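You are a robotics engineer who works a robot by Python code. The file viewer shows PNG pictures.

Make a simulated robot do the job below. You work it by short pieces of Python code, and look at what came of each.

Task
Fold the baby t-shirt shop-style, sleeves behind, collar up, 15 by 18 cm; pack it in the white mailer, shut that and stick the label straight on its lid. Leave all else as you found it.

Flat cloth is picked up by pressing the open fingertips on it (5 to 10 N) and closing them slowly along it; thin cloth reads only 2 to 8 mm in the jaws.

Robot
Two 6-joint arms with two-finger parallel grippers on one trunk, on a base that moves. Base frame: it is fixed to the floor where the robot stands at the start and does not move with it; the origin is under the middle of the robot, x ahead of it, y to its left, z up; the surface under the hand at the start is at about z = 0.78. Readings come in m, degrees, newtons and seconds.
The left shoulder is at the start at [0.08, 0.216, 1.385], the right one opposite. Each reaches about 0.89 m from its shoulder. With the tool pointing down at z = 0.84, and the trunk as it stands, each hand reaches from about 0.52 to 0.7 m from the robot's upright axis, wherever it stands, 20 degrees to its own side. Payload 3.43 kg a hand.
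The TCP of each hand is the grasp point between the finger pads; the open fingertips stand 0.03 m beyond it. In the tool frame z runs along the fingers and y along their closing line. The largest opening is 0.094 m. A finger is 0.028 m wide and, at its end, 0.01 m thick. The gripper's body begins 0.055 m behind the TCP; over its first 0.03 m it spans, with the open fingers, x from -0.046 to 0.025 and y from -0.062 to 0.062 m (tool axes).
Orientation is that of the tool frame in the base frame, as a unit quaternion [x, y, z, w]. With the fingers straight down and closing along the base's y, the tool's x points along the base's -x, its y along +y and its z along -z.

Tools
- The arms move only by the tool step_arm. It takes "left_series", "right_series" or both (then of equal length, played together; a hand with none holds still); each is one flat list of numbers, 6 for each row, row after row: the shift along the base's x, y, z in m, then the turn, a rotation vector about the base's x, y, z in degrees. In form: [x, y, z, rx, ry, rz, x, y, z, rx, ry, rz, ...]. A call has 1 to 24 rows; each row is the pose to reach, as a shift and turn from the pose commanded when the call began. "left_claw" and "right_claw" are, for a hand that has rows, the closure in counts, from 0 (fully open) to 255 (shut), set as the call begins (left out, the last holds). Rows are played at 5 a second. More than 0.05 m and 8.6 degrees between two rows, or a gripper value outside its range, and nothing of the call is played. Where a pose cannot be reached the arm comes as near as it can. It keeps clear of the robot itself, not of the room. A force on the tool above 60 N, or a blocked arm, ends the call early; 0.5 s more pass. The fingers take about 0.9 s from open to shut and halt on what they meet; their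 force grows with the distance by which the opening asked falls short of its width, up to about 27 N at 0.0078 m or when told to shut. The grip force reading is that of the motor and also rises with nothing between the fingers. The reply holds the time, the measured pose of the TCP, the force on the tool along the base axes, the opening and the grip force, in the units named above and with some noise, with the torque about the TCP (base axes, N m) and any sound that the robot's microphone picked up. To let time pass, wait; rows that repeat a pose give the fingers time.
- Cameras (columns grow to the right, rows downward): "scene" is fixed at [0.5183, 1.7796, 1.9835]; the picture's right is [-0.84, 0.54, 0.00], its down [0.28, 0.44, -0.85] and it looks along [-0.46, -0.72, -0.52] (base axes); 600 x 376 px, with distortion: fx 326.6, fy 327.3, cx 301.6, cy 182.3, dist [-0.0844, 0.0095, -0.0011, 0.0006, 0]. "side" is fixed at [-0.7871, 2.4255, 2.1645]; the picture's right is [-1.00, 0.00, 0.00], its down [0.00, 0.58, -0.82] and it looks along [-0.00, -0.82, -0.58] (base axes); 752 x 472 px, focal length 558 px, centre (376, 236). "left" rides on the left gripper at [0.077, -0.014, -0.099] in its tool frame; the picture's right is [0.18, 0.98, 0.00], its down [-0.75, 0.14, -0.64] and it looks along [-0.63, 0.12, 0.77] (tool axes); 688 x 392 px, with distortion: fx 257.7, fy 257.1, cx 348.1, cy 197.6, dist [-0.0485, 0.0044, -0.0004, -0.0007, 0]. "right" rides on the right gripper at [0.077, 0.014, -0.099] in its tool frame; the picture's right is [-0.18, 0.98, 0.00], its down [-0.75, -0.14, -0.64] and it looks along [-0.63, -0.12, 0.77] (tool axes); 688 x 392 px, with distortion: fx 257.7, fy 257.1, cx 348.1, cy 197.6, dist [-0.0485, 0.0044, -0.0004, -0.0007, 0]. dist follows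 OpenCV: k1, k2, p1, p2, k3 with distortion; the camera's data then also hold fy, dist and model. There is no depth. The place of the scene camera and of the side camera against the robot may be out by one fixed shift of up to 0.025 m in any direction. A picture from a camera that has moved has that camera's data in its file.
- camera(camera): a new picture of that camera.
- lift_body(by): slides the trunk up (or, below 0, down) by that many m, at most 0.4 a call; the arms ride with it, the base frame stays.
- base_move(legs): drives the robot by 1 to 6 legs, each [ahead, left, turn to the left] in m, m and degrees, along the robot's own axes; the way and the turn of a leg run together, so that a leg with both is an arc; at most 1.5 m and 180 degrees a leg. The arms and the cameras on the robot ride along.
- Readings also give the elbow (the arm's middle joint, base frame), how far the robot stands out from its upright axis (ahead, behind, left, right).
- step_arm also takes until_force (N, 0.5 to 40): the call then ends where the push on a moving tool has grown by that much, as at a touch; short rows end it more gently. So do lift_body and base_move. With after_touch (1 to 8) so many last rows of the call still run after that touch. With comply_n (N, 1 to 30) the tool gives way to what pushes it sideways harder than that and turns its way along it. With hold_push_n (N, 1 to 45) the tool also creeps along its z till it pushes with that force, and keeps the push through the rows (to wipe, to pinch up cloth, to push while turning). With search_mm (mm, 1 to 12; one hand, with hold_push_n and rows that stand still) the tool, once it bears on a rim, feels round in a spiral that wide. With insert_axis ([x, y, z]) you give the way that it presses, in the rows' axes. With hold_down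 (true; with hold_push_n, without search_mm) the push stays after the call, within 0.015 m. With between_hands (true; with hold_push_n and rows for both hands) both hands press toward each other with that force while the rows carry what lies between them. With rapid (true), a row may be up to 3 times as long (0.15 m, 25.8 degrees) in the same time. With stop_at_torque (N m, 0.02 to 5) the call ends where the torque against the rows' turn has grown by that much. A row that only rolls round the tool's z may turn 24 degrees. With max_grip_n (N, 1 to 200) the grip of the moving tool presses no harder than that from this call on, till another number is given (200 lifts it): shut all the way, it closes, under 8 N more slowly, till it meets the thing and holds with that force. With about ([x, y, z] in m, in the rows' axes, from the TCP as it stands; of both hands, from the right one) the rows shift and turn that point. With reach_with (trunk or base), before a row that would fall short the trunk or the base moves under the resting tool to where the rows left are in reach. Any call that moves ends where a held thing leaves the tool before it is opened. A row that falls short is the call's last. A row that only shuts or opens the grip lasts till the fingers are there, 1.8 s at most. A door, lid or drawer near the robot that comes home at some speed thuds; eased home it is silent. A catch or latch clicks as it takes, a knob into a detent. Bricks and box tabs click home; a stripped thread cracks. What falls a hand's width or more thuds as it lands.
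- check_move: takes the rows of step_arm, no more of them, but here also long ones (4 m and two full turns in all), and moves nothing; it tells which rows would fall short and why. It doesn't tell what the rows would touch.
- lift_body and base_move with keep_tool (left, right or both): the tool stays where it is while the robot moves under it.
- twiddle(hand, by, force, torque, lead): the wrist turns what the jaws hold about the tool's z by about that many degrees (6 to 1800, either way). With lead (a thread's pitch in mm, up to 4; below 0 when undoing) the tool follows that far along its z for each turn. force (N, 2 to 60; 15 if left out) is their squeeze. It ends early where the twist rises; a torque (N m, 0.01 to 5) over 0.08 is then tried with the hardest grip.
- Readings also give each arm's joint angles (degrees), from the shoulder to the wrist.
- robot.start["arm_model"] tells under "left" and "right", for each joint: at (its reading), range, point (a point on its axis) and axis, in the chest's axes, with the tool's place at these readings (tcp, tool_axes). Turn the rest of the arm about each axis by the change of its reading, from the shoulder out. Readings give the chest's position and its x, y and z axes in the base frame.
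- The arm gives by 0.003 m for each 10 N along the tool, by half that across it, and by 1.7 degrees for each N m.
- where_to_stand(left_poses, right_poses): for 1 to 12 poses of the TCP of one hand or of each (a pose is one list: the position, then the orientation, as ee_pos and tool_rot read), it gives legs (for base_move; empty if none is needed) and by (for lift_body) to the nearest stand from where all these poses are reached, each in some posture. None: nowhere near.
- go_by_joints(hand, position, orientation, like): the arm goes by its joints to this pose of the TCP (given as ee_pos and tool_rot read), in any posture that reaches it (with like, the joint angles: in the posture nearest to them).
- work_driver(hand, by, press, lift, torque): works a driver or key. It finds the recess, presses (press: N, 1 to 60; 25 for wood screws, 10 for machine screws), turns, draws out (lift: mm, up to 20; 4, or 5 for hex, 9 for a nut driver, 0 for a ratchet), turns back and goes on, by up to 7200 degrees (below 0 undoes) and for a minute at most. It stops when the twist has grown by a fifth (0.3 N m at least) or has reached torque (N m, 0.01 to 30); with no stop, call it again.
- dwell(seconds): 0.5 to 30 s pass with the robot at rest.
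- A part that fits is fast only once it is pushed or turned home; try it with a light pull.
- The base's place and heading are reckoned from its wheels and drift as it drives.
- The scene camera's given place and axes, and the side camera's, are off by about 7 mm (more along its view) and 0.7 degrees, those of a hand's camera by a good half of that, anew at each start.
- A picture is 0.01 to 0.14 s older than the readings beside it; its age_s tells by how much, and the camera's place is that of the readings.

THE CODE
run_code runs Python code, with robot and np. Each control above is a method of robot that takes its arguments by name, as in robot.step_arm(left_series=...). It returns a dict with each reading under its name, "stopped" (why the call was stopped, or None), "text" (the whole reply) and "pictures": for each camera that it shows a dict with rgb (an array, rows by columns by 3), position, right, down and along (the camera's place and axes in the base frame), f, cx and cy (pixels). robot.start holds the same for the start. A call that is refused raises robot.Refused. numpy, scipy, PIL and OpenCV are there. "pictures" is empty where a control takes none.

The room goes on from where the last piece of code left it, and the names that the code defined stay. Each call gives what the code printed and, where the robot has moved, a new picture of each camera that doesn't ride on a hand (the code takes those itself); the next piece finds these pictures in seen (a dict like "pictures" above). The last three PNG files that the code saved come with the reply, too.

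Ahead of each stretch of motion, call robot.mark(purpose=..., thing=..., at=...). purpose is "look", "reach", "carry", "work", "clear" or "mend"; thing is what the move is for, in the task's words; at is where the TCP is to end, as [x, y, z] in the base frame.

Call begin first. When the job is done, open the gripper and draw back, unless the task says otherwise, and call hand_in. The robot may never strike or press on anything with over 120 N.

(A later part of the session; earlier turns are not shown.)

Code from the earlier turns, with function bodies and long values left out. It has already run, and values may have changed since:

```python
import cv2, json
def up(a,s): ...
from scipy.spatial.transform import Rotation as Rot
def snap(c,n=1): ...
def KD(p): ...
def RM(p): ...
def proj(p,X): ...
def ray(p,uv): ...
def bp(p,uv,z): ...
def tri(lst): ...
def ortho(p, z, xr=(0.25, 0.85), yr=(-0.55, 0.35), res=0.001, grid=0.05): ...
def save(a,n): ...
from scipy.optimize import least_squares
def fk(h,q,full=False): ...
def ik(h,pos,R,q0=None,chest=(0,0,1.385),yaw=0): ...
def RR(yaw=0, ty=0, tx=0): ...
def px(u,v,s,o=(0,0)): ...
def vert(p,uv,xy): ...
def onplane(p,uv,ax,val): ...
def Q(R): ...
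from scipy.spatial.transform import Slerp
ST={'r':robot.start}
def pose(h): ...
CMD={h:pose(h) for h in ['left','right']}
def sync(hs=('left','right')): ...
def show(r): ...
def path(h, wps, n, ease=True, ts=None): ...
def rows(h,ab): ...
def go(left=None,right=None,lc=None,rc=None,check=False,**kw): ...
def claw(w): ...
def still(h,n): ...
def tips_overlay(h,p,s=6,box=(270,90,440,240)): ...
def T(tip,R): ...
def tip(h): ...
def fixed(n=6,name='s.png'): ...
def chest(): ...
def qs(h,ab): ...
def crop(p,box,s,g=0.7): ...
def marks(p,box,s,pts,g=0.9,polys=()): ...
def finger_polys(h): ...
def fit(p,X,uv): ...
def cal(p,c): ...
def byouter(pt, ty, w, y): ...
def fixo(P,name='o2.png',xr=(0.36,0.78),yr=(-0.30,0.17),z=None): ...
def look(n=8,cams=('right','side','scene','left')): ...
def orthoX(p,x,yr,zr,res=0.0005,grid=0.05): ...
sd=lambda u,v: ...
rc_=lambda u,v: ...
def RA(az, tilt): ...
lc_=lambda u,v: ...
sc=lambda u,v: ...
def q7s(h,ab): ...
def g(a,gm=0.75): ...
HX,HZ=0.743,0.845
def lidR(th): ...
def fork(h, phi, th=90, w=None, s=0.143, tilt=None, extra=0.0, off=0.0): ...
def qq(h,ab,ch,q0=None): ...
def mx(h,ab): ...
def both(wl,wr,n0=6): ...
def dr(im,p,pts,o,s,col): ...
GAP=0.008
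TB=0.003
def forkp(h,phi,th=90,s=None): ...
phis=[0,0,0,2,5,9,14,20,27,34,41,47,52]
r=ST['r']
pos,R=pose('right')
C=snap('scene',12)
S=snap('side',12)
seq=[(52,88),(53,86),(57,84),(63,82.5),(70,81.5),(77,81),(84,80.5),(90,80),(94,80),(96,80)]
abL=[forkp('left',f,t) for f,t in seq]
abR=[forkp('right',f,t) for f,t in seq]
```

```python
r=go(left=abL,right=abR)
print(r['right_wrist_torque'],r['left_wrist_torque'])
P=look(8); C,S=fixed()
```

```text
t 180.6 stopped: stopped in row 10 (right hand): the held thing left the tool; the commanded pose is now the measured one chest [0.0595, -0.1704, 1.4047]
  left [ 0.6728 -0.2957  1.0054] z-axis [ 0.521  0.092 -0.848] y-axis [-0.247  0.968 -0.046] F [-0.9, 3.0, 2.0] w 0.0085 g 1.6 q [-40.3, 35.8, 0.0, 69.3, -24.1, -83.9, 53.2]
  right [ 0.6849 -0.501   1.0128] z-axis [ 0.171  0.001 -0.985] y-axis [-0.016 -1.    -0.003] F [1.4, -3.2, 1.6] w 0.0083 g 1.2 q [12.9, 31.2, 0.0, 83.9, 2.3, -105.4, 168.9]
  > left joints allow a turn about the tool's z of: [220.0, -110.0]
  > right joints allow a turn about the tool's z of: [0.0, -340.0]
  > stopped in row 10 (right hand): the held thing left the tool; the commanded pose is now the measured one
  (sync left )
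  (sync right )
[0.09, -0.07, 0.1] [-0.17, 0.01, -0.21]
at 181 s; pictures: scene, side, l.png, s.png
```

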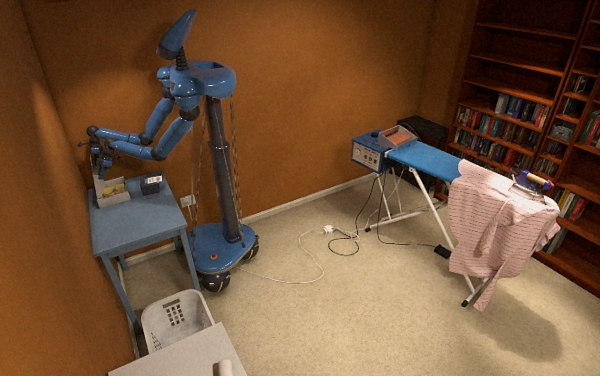

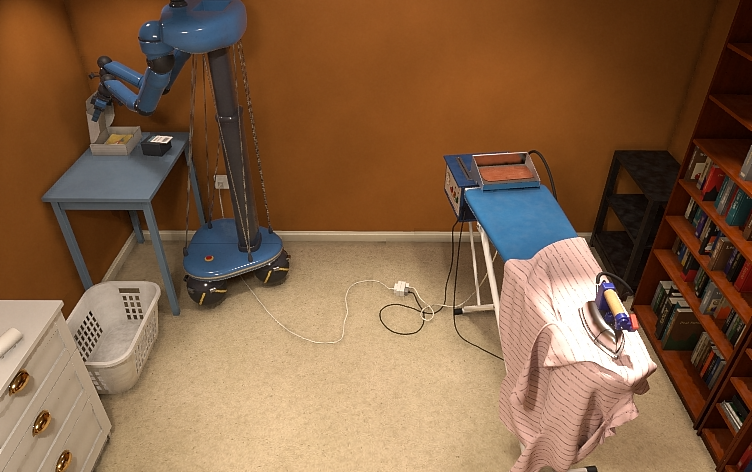

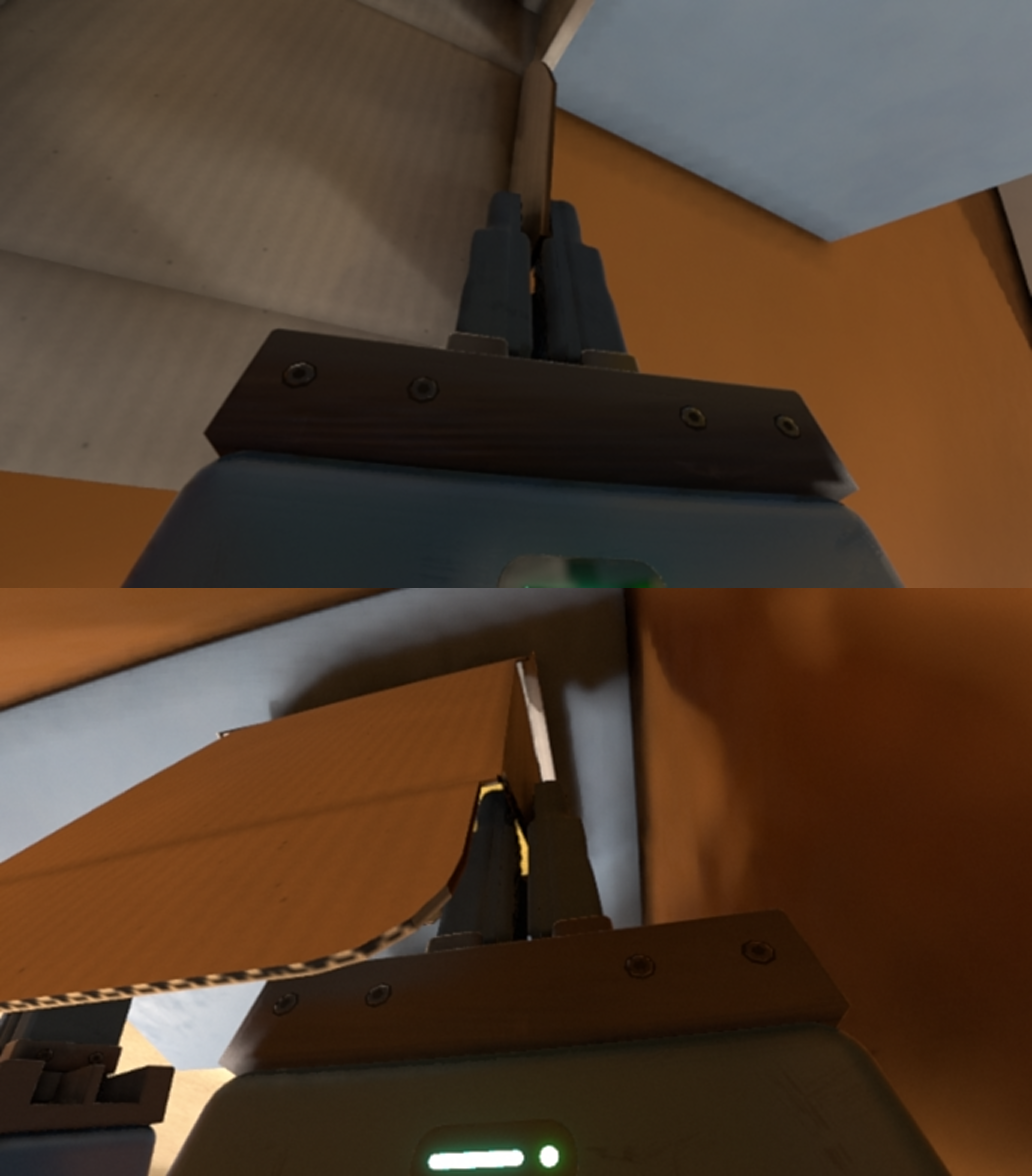

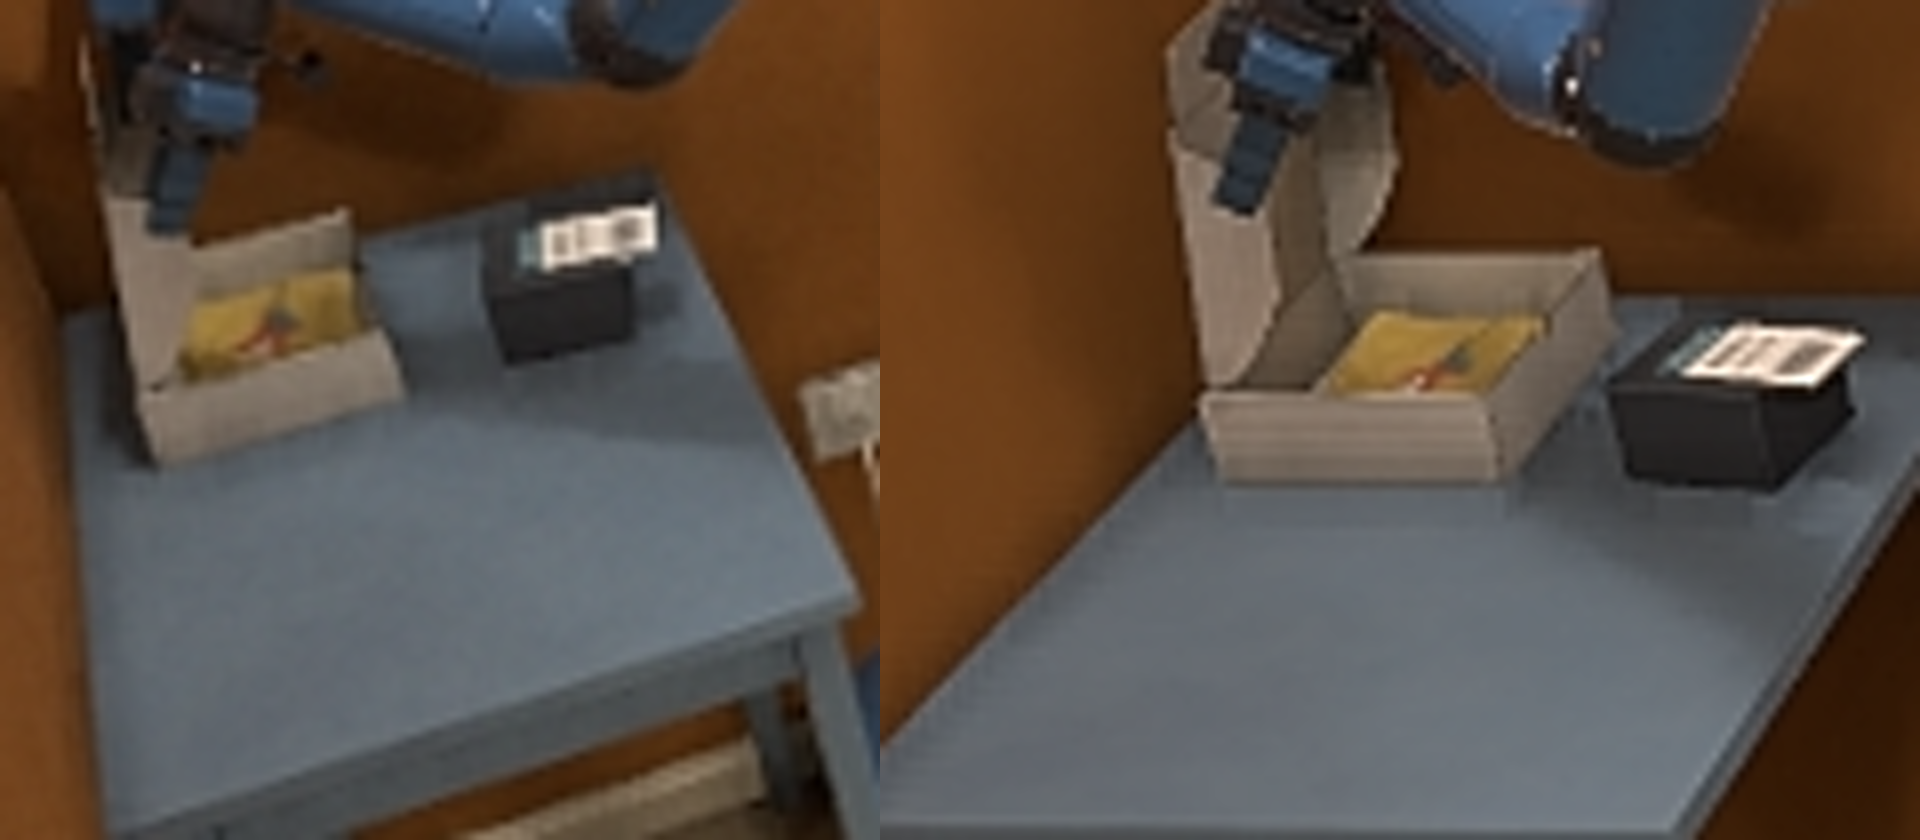

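```python
def forkq(h,phi,th):
    eta=phi+10
    if h=='right': eta=min(eta,90.5)
    d=np.radians(eta-phi); o=GAP/2/np.cos(d)-TB/2-0.014*abs(np.sin(d))
    tilt=np.interp(th,[42,80],[14,22]) if h=='left' else 0
    return fork(h,phi,th,s=0.143 if h=='left' else 0.146,extra=eta-phi,off=-o,w=0.033 if h=='left' else 0.031,tilt=tilt)
ths=[78,74,69,64,59,54,49,45,43]
abL=[forkq('left',95,t) for t in ths]; abR=[forkq('right',95,t) for t in ths]
print(mx('left',abL),mx('right',abR)); print(qq('right',abR,chest())); print(qq('left',abL,chest()))
p_,R_=abL[-1]
for v in [(0.112,-0.014,-0.12),(0.095,-0.014,-0.075),(0,0,-0.205)]: print((p_+R_@np.array(v)).round(3))
p_,R_=abR[-1]; print((p_+R_@np.array((0,0,-0.205))).round(3))
go(left=abL,right=abR,check=True)
```

```text
(np.float64(0.015), np.float64(4.0)) (np.float64(0.016), np.float64(5.0))
[(86, 2, -104, 168, 0.0), (92, 3, -101, 168, 0.0), (97, 5, -97, 167, 0.0), (102, 6, -91, 166, 0.0), (105, 8, -85, 165, 0.0), (107, 10, -78, 163, 0.0), (108, 13, -70, 161, 0.0), (108, 15, -63, 159, 0.0), (108, 17, -60, 157, 0.0)]
[(70, -25, -83, 54, 0.0), (73, -27, -81, 56, 0.0), (76, -31, -78, 58, 0.0), (78, -34, -75, 62, 0.0), (79, -38, -72, 65, 0.0), (79, -43, -68, 70, 0.0), (78, -48, -65, 75, 0.0), (77, -53, -62, 80, 0.0), (76, -55, -61, 83, 0.0)]
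[ 0.439 -0.344  0.899]
[ 0.486 -0.337  0.891]
[ 0.414 -0.308  1.033]
[ 0.446 -0.5    1.082]
every row is in reach
at 181 s; pictures: scene, side
```

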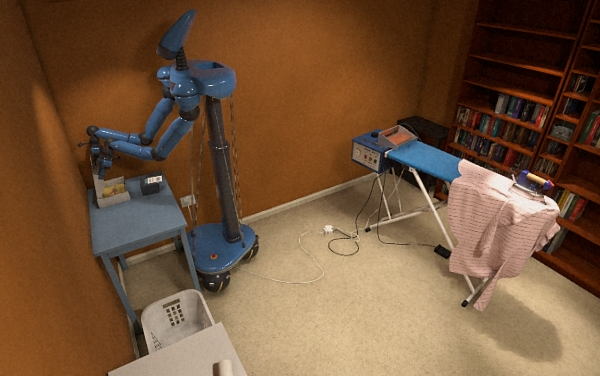

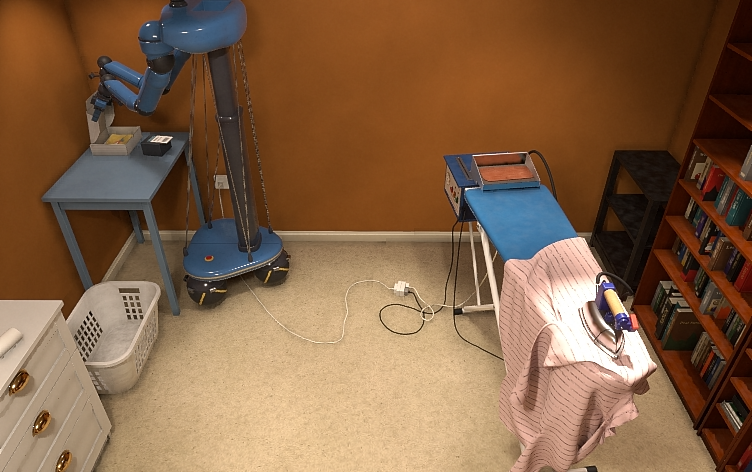

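```python
robot.mark(purpose='work',thing='mailer lid (lower, side flaps inside)',at=list(abR[-1][0].round(3)))
r=go(left=abL,right=abR)
print(r['right_wrist_torque'],r['left_wrist_torque'])
P=look(8); C,S=fixed()
```

```text
t 183.2 stopped: None chest [0.0594, -0.1701, 1.4047]
  left [ 0.5926 -0.295   0.9335] z-axis [ 0.872  0.061 -0.485] y-axis [-0.173  0.966 -0.19 ] F [0.0, 1.3, 1.5] w 0.0078 g 0.0 q [-52.2, 14.9, 0.0, 76.2, -55.7, -61.4, 83.4]
  right [ 0.5963 -0.5     0.943 ] z-axis [ 0.73   0.    -0.683] y-axis [-0.006 -1.    -0.007] F [2.1, 1.3, 0.5] w 0.0078 g 0.0 q [20.6, -4.1, 0.0, 108.4, 17.2, -60.5, 157.4]
  > left joints allow a turn about the tool's z of: [250.0, -80.0]
  > right joints allow a turn about the tool's z of: [10.0, -330.0]
[-0.15, 0.37, -0.33] [-0.01, -0.06, -0.17]
at 183 s; pictures: scene, side, l.png, s.png
```

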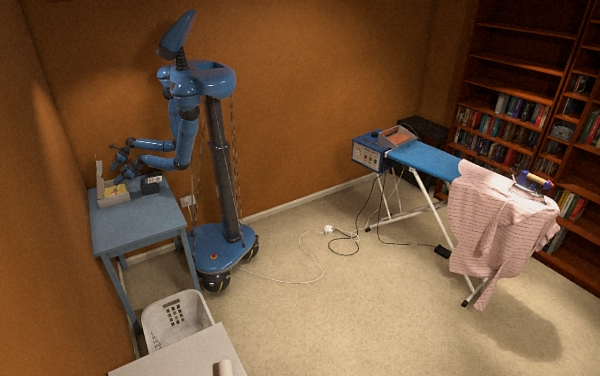

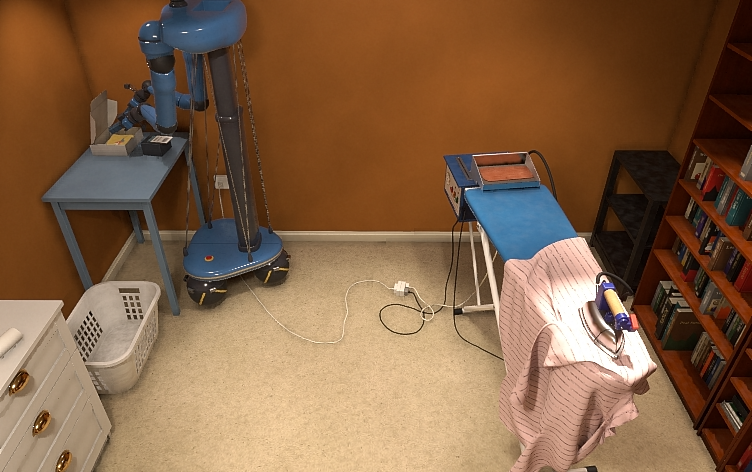

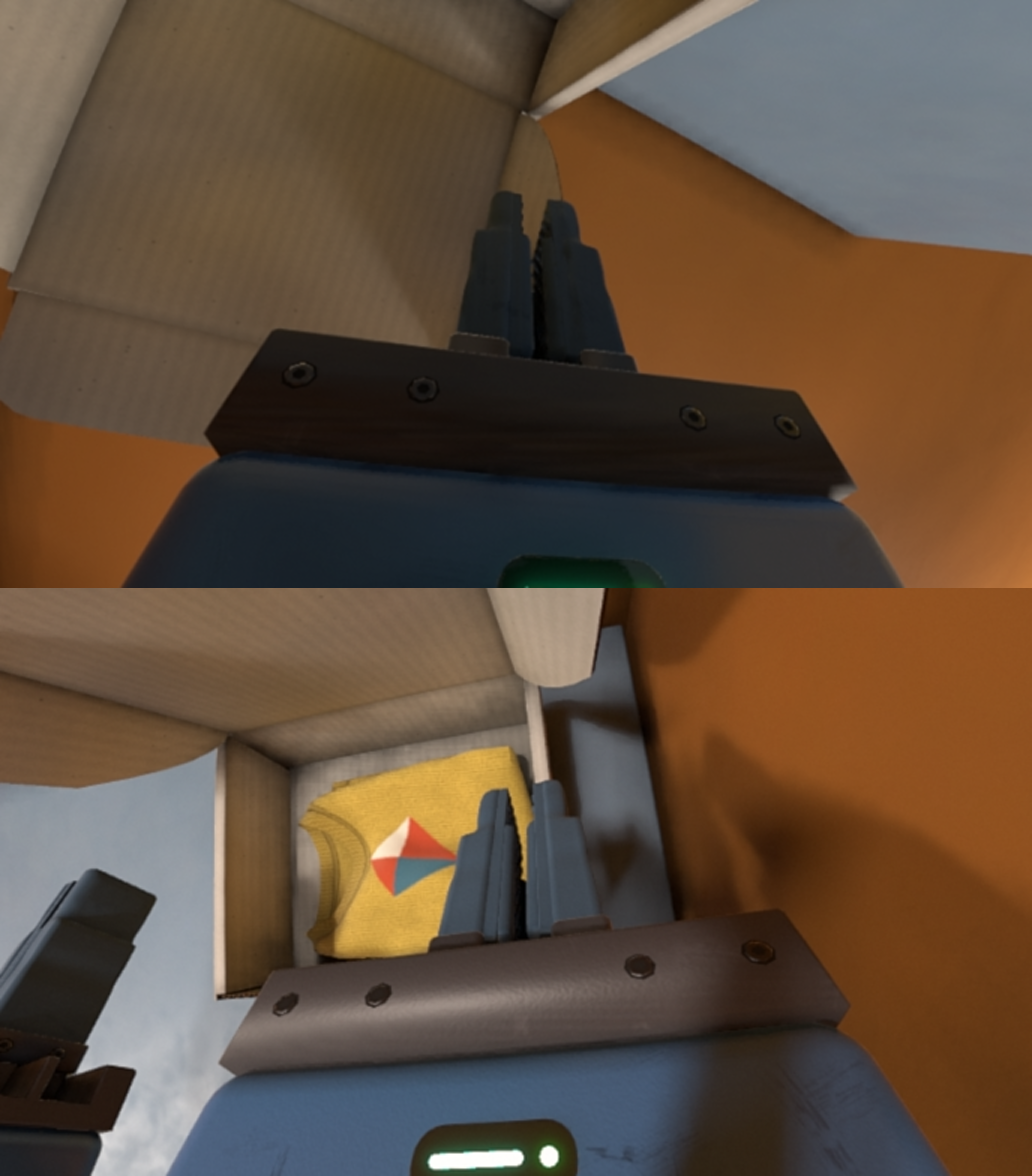

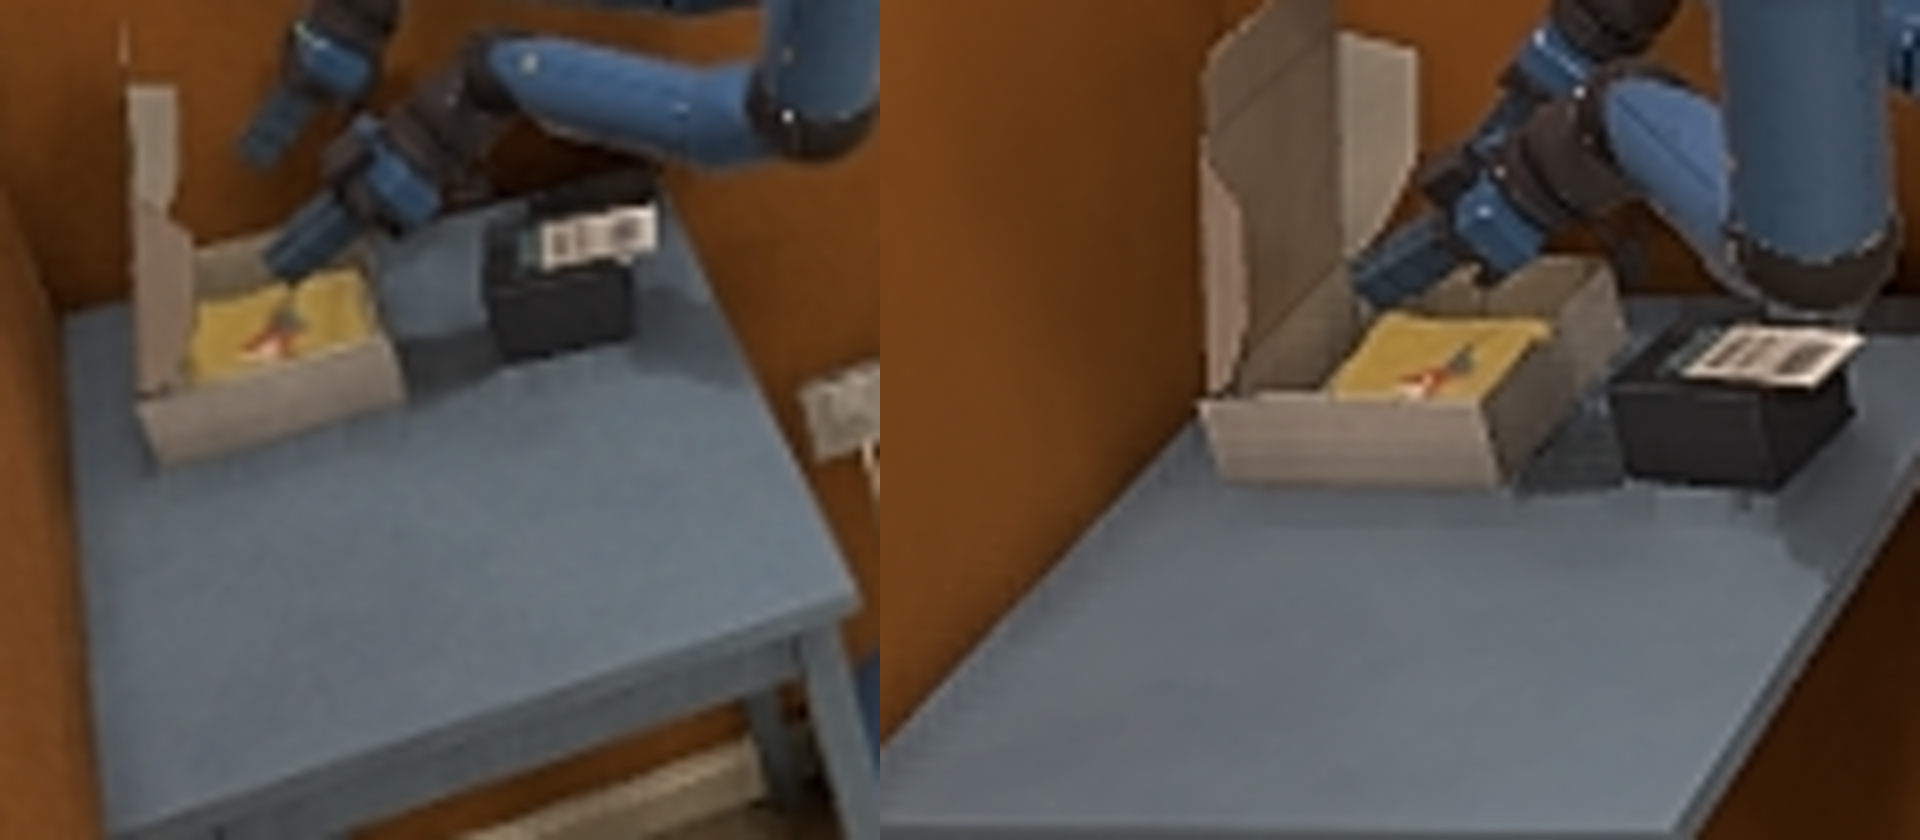

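```python
Ps=P; pl,pr=snap('left',16),snap('right',16)
save(np.hstack([crop(pl,(300,20,420,160),6,0.6),crop(pr,(110,60,200,130),12,0.6)]),'a.png')
save(np.hstack([crop(pr,(300,0,430,140),6,0.6),crop(pl,(0,130,120,300),840/170,0.6)[:840]]),'b.png')
save(g(ortho(pr,0.845,(0.52,0.80),(-0.58,-0.22),0.0004,0.02)),'o.png')
```

```text
at 183 s; pictures: a.png, b.png, o.png
```

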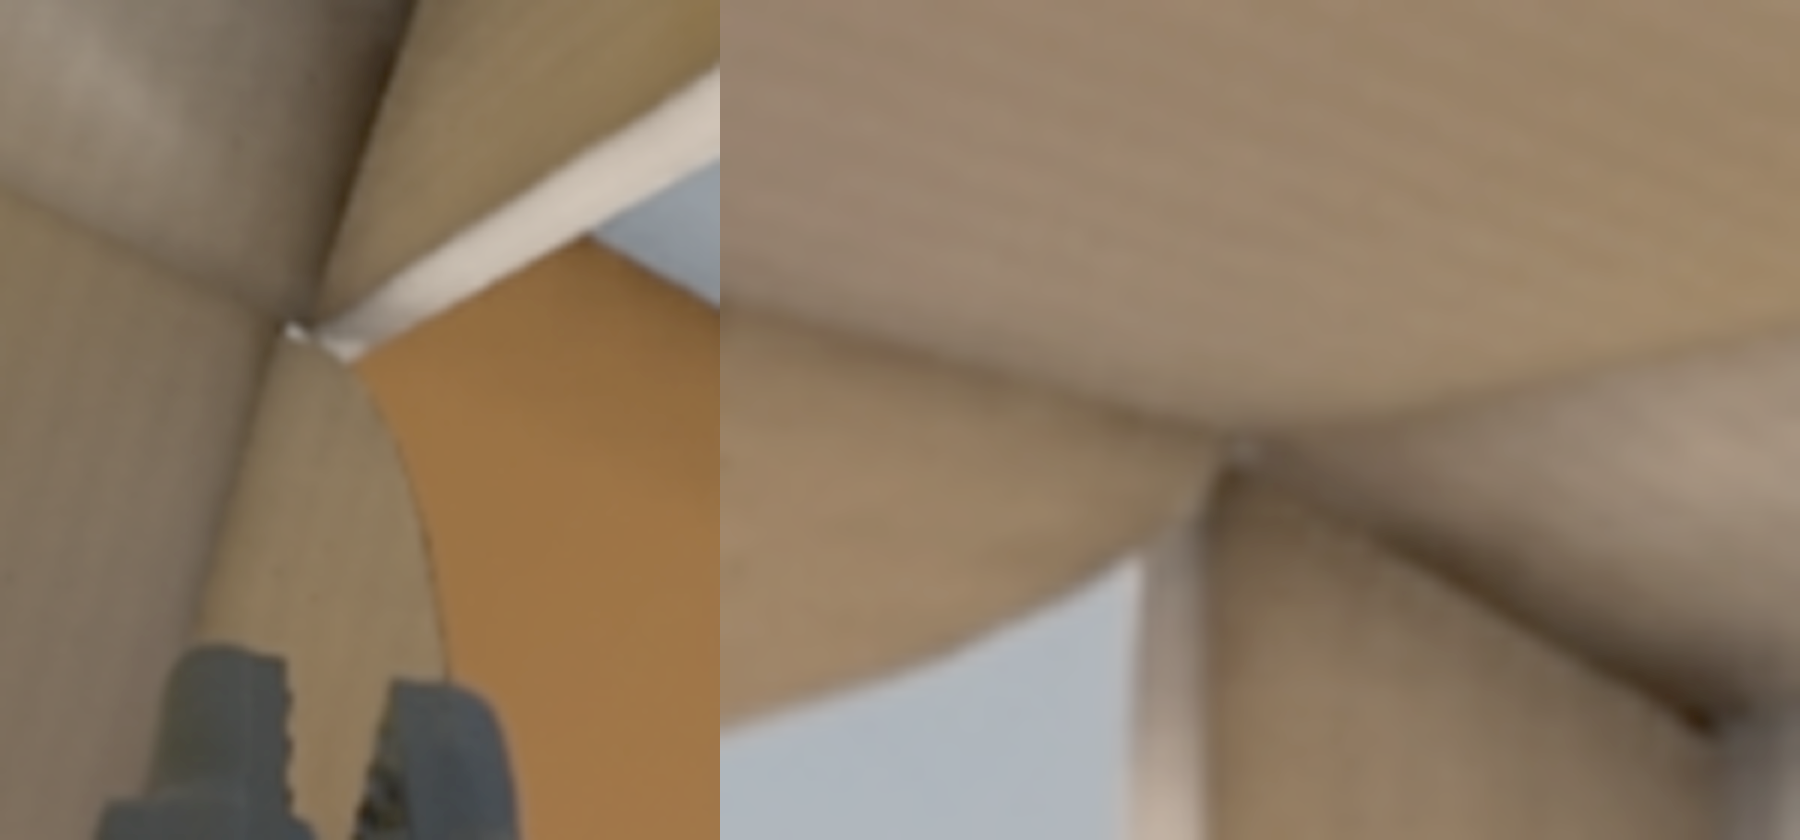

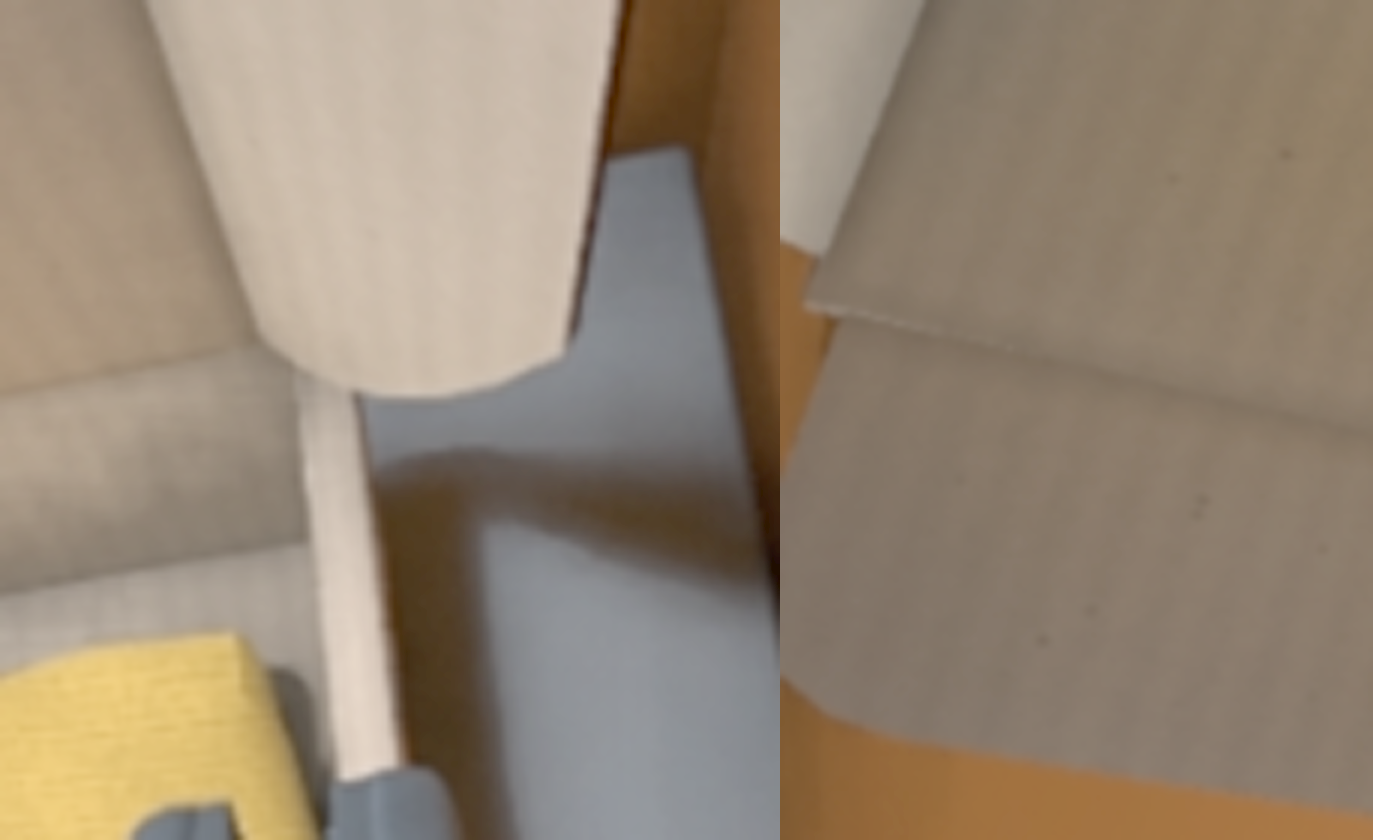

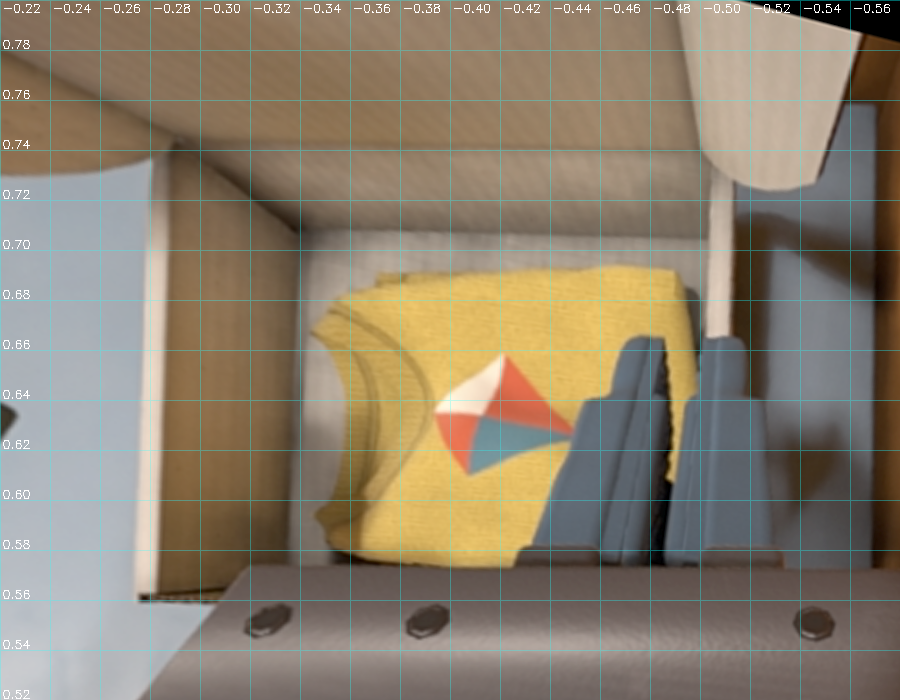

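```python
LW,LL,FW,TW=0.1065,0.182,0.053,0.055
def model(v):
    hx,hy,yaw,th,fl,fr,ps=v
    Rz=Rot.from_euler('z',yaw,degrees=True).as_matrix(); H=np.array([hx,hy,HZ]); L=Rz@lidR(th)
    def lid(y,s,n=0): return H+L@np.array([-n,y,s])
    def fp(sg,w,s):
        f=np.radians(fl if sg>0 else fr); return lid(sg*(LW+w*np.cos(f)),s,w*np.sin(f))
    def tk(y,w): return lid(y,LL+w*np.cos(np.radians(ps)),w*np.sin(np.radians(ps)))
    def bx(x,y,z): return H+Rz@np.array([x,y,z-HZ])
    M=dict(hl=lid(LW,0),hr=lid(-LW,0),tl=lid(LW,LL),tr=lid(-LW,LL),lt=fp(1,FW,0.156),ll=fp(1,FW,0.078),rt=fp(-1,FW,0.156),rl=fp(-1,FW,0.078),
           flo=bx(-0.189,0.118,0.845),fro=bx(-0.189,-0.118,0.845),flb=bx(-0.189,0.118,0.781),blb=bx(0,0.118,0.781),blo=bx(0,0.118,0.845),bro=bx(0,-0.118,0.845),kl=tk(0.085,TW),kr=tk(-0.085,TW))
    cur=[(0,0.002),(0.009,0.005),(0.02,0.014),(0.033,0.032),(0.044,0.053),(FW,0.078),(FW,0.156),(0,0.175)]
    W=[[M['hl'],M['tl'],M['tr'],M['hr'],M['hl']],[fp(1,*c) for c in cur],[fp(-1,*c) for c in cur],
       [tk(0.101,0),tk(0.101,0.04),tk(0.085,TW),tk(-0.085,TW),tk(-0.101,0.04),tk(-0.101,0)],
       [M['blo'],M['flo'],M['fro'],M['bro']],[M['blo'],M['blb'],M['flb'],M['flo']],[bx(0,0.108,0.845),bx(-0.186,0.108,0.845),bx(-0.186,-0.108,0.845),bx(0,-0.108,0.845)]]
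    return M,W
def wire(p,v,box,s,gm=0.7):
    im=crop(p,box,s,gm)
    for w in model(v)[1]:
        w=np.array(w); pts=np.concatenate([np.linspace(w[i],w[i+1],12) for i in range(len(w)-1)])
        uv=(proj(p,pts)-np.array(box[:2])+0.5)*s-0.5
        for i in range(len(uv)-1):
            if np.abs(uv[i:i+2]).max()<4000: cv2.line(im,tuple(np.round(uv[i]).astype(int).tolist()),tuple(np.round(uv[i+1]).astype(int).tolist()),(255,0,0),1,cv2.LINE_AA)
    return im
def fit(obs,v0,free=range(7)):
    free=list(free); v0=np.array(v0,float); sc=np.array([.01,.01,3,20,20,20,20])
    def f(x):
        v=v0.copy(); v[free]+=x*sc[free]; M,_=model(v)
        o=[]
        for p,k,uv in obs:
            d=ray(p,[uv])[0]; e=M[k]-np.array(p['position']); o+=list((e-d*(e@d))*1000/(2.5 if np.linalg.norm(e)>1 else 1.5))
        return np.r_[o,0.3*x]
    s=least_squares(f,np.zeros(len(free))); v=v0.copy(); v[free]+=s.x*sc[free]
    return v,np.linalg.norm(s.fun[:3*len(obs)].reshape(-1,3),axis=1).round(1)
Sx=cal(snap('side',16),'side'); Cx=cal(snap('scene',16),'scene')
sd=lambda u,v: px(u-880,v,8,(50,95)); scn=lambda u,v: px(u,v,8,(80,150))
obs=[(Sx,'lt',sd(1243,210)),(Sx,'rt',sd(1418,50)),(Sx,'rl',sd(1417,172)),(Sx,'tl',sd(1203,137)),(Cx,'lt',scn(193,237)),(Cx,'rt',scn(178,90)),
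     (pl,'tr',px(27,302,840/170,(0,130))),(pr,'rl',px(568,352,6,(300,0))),(pr,'hl',px(1232-720,445,12,(110,60))),(pr,'hr',px(262,340,6,(300,0))),(pl,'hl',px(283,322,6,(300,20))),(pr,'flo',(216/1.5,(998-588)/1.5))]
V,e=fit(obs,[0.744,-0.397,-1.5,75,55,65,0],range(6)); print(V.round(4),e)
save(np.vstack([wire(pl,V,(0,0,688,392),1.6),wire(pr,V,(0,0,688,392),1.6)]),'a.png')
save(np.hstack([wire(Sx,V,(75,80,160,165),10),wire(Cx,V,(80,140,165,225),10)]),'b.png')
```

```text
[ 0.7447 -0.3953 -1.0218 73.1871 49.6628 49.6654  0.    ] [1.9 0.4 5.7 1.4 0.9 1.9 1.6 2.6 1.  1.8 3.6 1.6]
at 183 s; pictures: a.png, b.png
```

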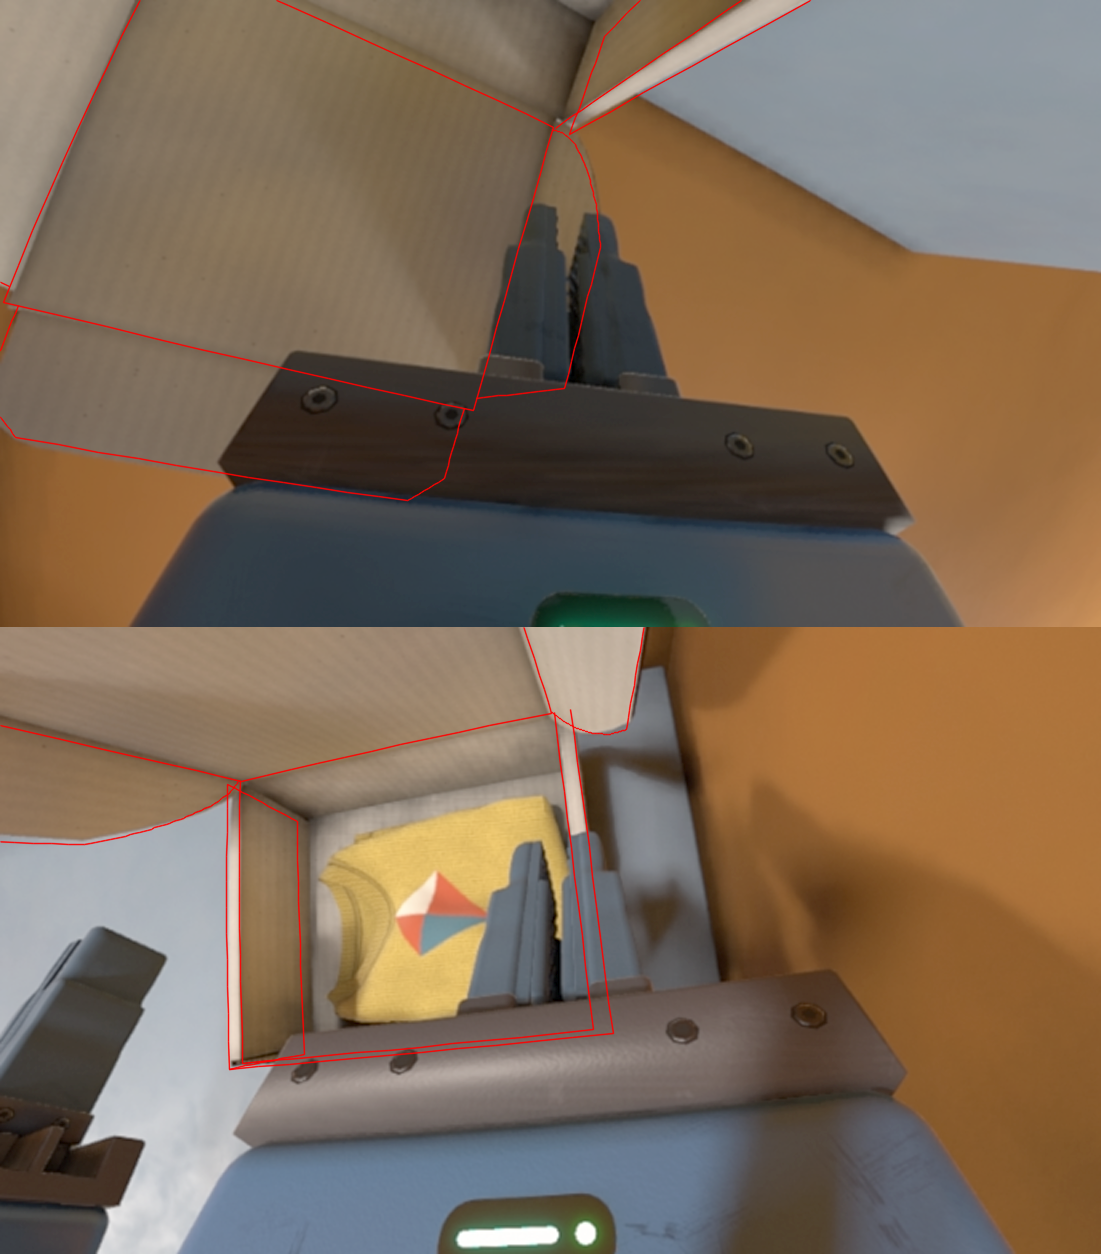

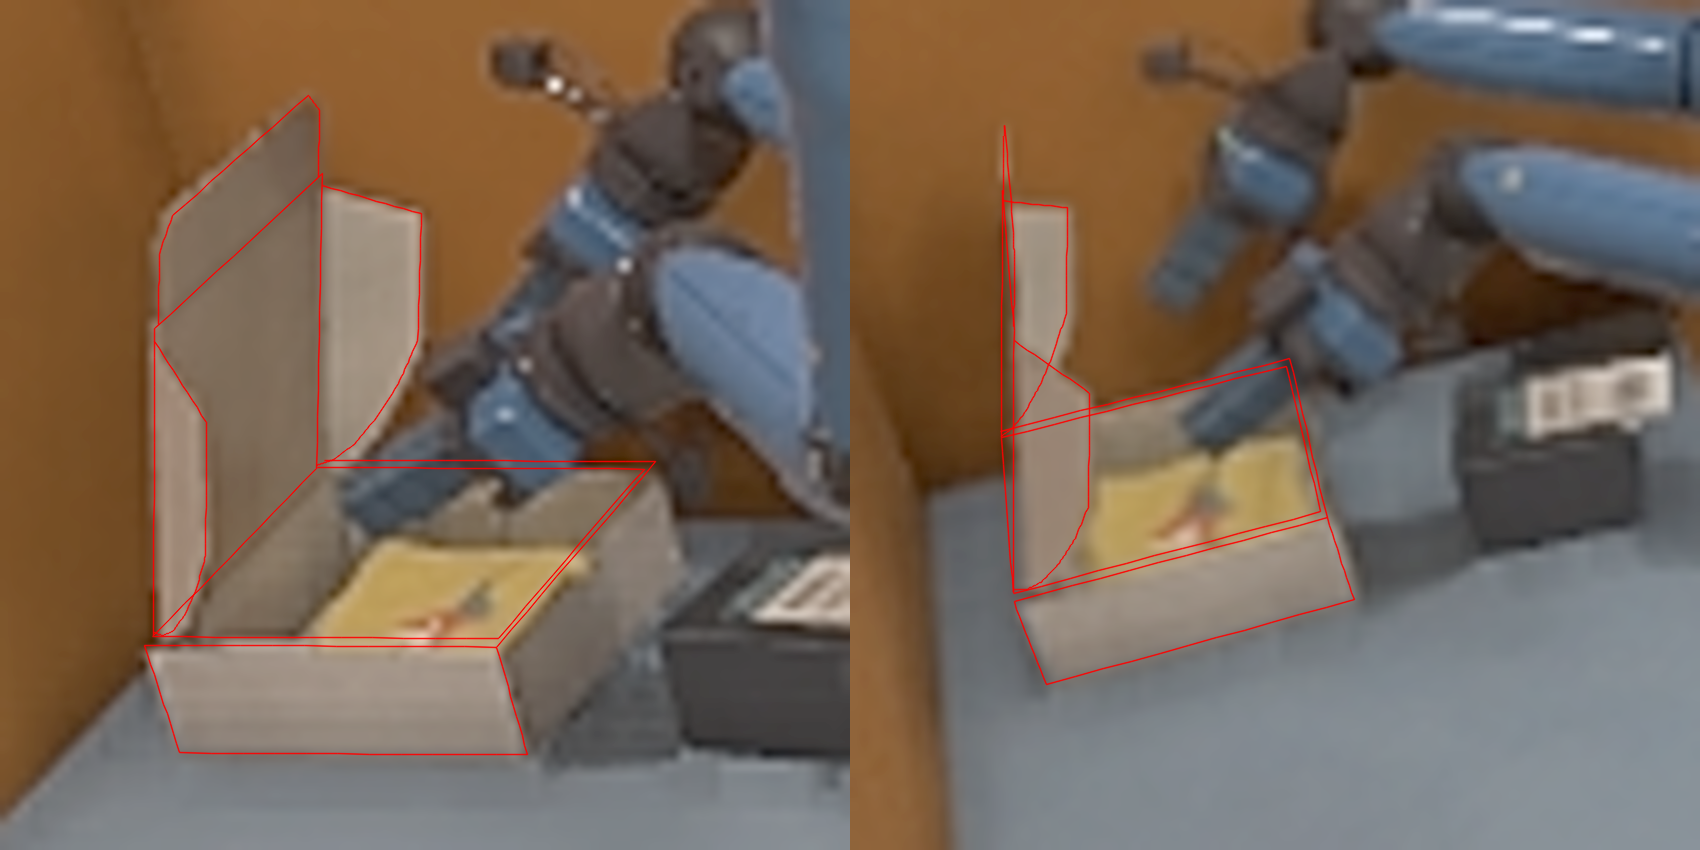

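```python
V[0]=0.745; V[1]=-0.3965; V[2]=-1.3
def LF(th,v=None):
    v=V if v is None else v
    Rz=Rot.from_euler('z',v[2],degrees=True).as_matrix(); L=Rz@lidR(th)
    return np.array([v[0],v[1],HZ]),L[:,1],L[:,2],-L[:,0]      # hinge centre, lateral(+y), along lid, inward normal
def mk(z,y):
    z=np.array(z,float); z/=np.linalg.norm(z); y=np.array(y,float); y=y-z*(y@z); y/=np.linalg.norm(y); return np.stack([np.cross(y,z),y,z],1)
def tuckfork(psi,th,w=0.03,lat=0.05,al=40,lead=0,back=0):
    H,e,d,n=LF(th); a=np.radians(psi); b=np.radians(psi+lead); al=np.radians(al)
    f=d*np.cos(a)+n*np.sin(a); fh=d*np.cos(b)+n*np.sin(b); no=d*np.sin(b)-n*np.cos(b)
    R=mk(-fh*np.cos(al)-e*np.sin(al),no)
    return T(H+d*LL+f*w+e*lat-R[:,2]*back,R)
def swallow(s,gap,th,nA=-0.005,lat=-0.05,dp=0):
    H,e,d,n=LF(th); _,_,d2,n2=LF(th-dp)
    return T(H+d*s+n*(nA+gap/2)+e*lat,mk(-d2,-n2))
pre=tuckfork(0,73,back=0.055)
Rw=T([0.60,-0.49,1.03],mk([0.55,0,-0.83],[0.83,0,0.55]))
abL,abR=both([T([0.598,-0.28,1.0],Slerp([0,1],Rot.from_matrix([CMD['left'][1],pre[1]]))(0.4).as_matrix()),T([0.64,-0.30,1.085],Slerp([0,1],Rot.from_matrix([CMD['left'][1],pre[1]]))(0.85).as_matrix()),pre],[Rw],12)
print(len(abL),pre[0]+pre[1][:,2]*0.03)
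print(qq('left',abL+[tuckfork(0,73)]+[tuckfork(p_,74,lead=8) for p_ in (20,40,60,80,92)]+[tuckfork(92,74,lead=8,back=0.06)],chest()))
print(qq('right',abR+[swallow(0.21,0.04,74),swallow(0.21,0.04,74,dp=6),swallow(0.185,0.04,74),swallow(0.147,0.04,74)],chest()))
go(left=abL,right=abR,check=True)
```

```text
17 [ 0.6727 -0.3095  1.088 ]
[(80, -53, -60, 78, 0.0), (84, -51, -58, 71, 0.0), (89, -47, -56, 63, 0.0), (94, -42, -54, 53, 0.0), (99, -35, -52, 41, 0.0), (103, -26, -52, 28, 0.0), (107, -17, -53, 14, 0.0), (109, -7, -55, 0, 0.0), (111, 1, -60, -12, 0.0), (111, 8, -66, -22, 0.0), (110, 14, -72, -31, 0.0), (107, 19, -77, -39, 0.0), (104, 23, -82, -46, 0.0), (100, 26, -85, -52, 0.0), (95, 28, -87, -57, 0.0), (91, 30, -89, -62, 0.0), (87, 31, -90, -65, 0.0), (76, 29, -81, -68, 0.0), (90, 21, -60, -79, 0.0), (91, 18, -37, -91, 0.0), (84, 39, -12, -125, 0.0), (67, -23, 21, -75, 0.0), (51, -17, 41, -90, 0.0), (60, -19, 41, -87, 0.0)]
[(108, 17, -61, 154, 0.0), (109, 17, -63, 150, 0.0), (110, 17, -65, 146, 0.0), (111, 17, -67, 141, 0.0), (112, 17, -69, 136, 0.0), (113, 17, -72, 130, 0.0), (114, 16, -75, 125, 0.0), (116, 16, -78, 119, 0.0), (117, 15, -81, 113, 0.0), (118, 15, -84, 107, 0.0), (119, 14, -86, 101, 0.0), (120, 13, -89, 96, 0.0), (120, 12, -91, 91, 0.0), (121, 11, -93, 86, 0.0), (122, 10, -95, 82, 0.0), (122, 10, -96, 79, 0.0), (123, 9, -97, 76, 0.0), (101, 1, -112, 85, 0.0), (105, 2, -107, 85, 0.0), (97, 1, -108, 85, 0.0), (91, 1, -101, 84, 0.0)]
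every row is in reach
at 183 s; pictures: scene, side
```

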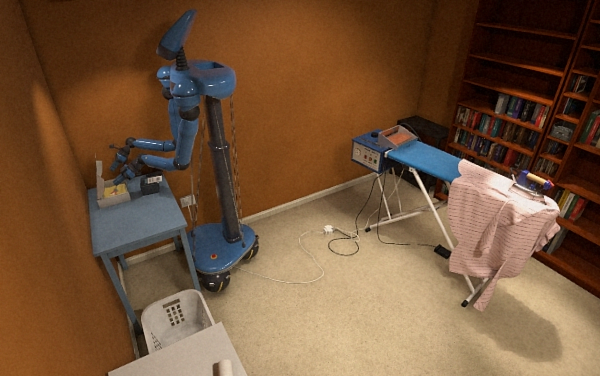

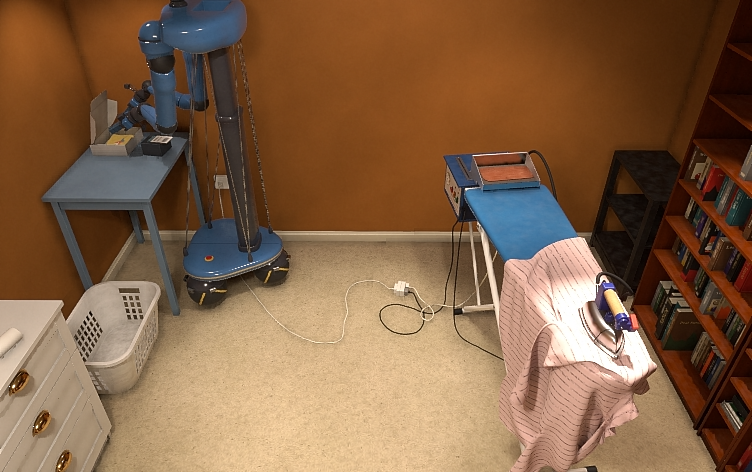

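```python
TF=lambda psi,th,lead=0,back=0,up=0: tuckfork(psi,th,w=0.03+up,lat=0.055,al=60,lead=lead,back=back)
pre=TF(0,73,back=0.045,up=0.022)
sl=Slerp([0,1],Rot.from_matrix([CMD['left'][1],pre[1]]))
abL,abR=both([T([0.60,-0.272,0.995],sl(0.42).as_matrix()),T([0.64,-0.28,1.075],sl(0.85).as_matrix()),pre],[Rw],12)
print(len(abL),pre[0]+pre[1][:,2]*0.03)
o=qq('left',abL+[TF(0,73)]+[TF(p_,74,lead=8) for p_ in (15,30,45,60,75,92)]+[TF(92,74,lead=8,back=0.06)],chest()); print(o)
def bodypts(ps):
    p,R=ps; L=[(x,y,z) for x in (-0.046,0.025) for y in (-0.05,0.05) for z in (-0.055,-0.12)]+[(x,y,z) for x in (0.06,0.11) for y in (-0.035,0.035) for z in (-0.08,-0.14)]+[(x,y,z) for x in (-0.014,0.014) for y in (-0.028,0.028) for z in (0.03,-0.02)]
    return p+np.array(L)@R.T
def boxpts(v):
    return np.concatenate([np.linspace(w[i],w[i+1],15) for w in map(np.array,model(v)[1]) for i in range(len(w)-1)])
def clear(h,ps,v,gap=0.024):
    # least distance from the box's edges to the hand's fingers, body and camera (boxes in the tool frame)
    p,R=ps; X=(boxpts(v)-p)@R; sg=-1 if h=='left' else 1
    B={'A':((-.014,gap/2,-.055),(.014,gap/2+.014,.03)),'B':((-.014,-gap/2-.014,-.055),(.014,-gap/2,.03)),'body':((-.046,-max(.045,gap/2+.016),-.2),(.028,max(.045,gap/2+.016),-.055)),'cam':((.06,sg*.014-.022,-.14),(.112,sg*.014+.022,-.082))}
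    return {k:int(round(1000*np.linalg.norm(np.maximum(np.maximum(np.array(lo)-X,X-np.array(hi)),0),axis=1).min())) for k,(lo,hi) in B.items()}
print([min(clear('left',x,V).values()) for x in abL]); print([min(clear('right',x,V).values()) for x in abR])
for p_ in (0,30,60,92):
    v=V.copy(); v[6]=p_; v[3]=74; print(p_,clear('left',TF(p_,74,lead=8 if p_ else 0),v,0.008),clear('right',Rw,v,0.04))
```

```text
17 [ 0.6722 -0.3009  1.0903]
[(79, -54, -59, 79, 0.0), (84, -52, -56, 73, 0.0), (89, -49, -52, 66, 0.0), (93, -44, -48, 57, 0.0), (98, -37, -44, 46, 0.0), (102, -26, -40, 31, 0.0), (105, -12, -38, 14, 0.0), (107, 2, -39, -4, 0.0), (108, 15, -43, -21, 0.0), (108, 27, -49, -34, 0.0), (107, 35, -56, -45, 0.0), (104, 41, -63, -53, 0.0), (101, 46, -69, -59, 0.0), (97, 49, -74, -65, 0.0), (92, 51, -77, -69, 0.0), (87, 53, -80, -73, 0.0), (82, 54, -81, -77, 0.0), (70, 54, -73, -83, 0.0), (79, 53, -61, -100, 0.0), (81, 57, -52, -116, 0.0), (80, 66, -43, -138, 0.0), (76, 82, -38, -168, 0.0), (79, 77, -35, -171, 36.7), (83, 66, -29, -171, 83.3), (90, 68, -34, -171, 87.8)]
[59, 57, 55, 53, 49, 48, 50, 53, 53, 56, 49, 43, 37, 32, 26, 21, 20]
[43, 42, 40, 38, 37, 37, 38, 41, 43, 45, 49, 53, 58, 60, 60, 59, 58]
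0 {'A': 4, 'B': 4, 'body': 40, 'cam': 66} {'A': 54, 'B': 90, 'body': 102, 'cam': 131}
30 {'A': 1, 'B': 5, 'body': 40, 'cam': 53} {'A': 27, 'B': 80, 'body': 92, 'cam': 121}
60 {'A': 1, 'B': 5, 'body': 20, 'cam': 42} {'A': 19, 'B': 58, 'body': 104, 'cam': 132}
92 {'A': 1, 'B': 5, 'body': 1, 'cam': 43} {'A': 45, 'B': 59, 'body': 130, 'cam': 158}
at 183 s; pictures: none, as the robot has not moved
```

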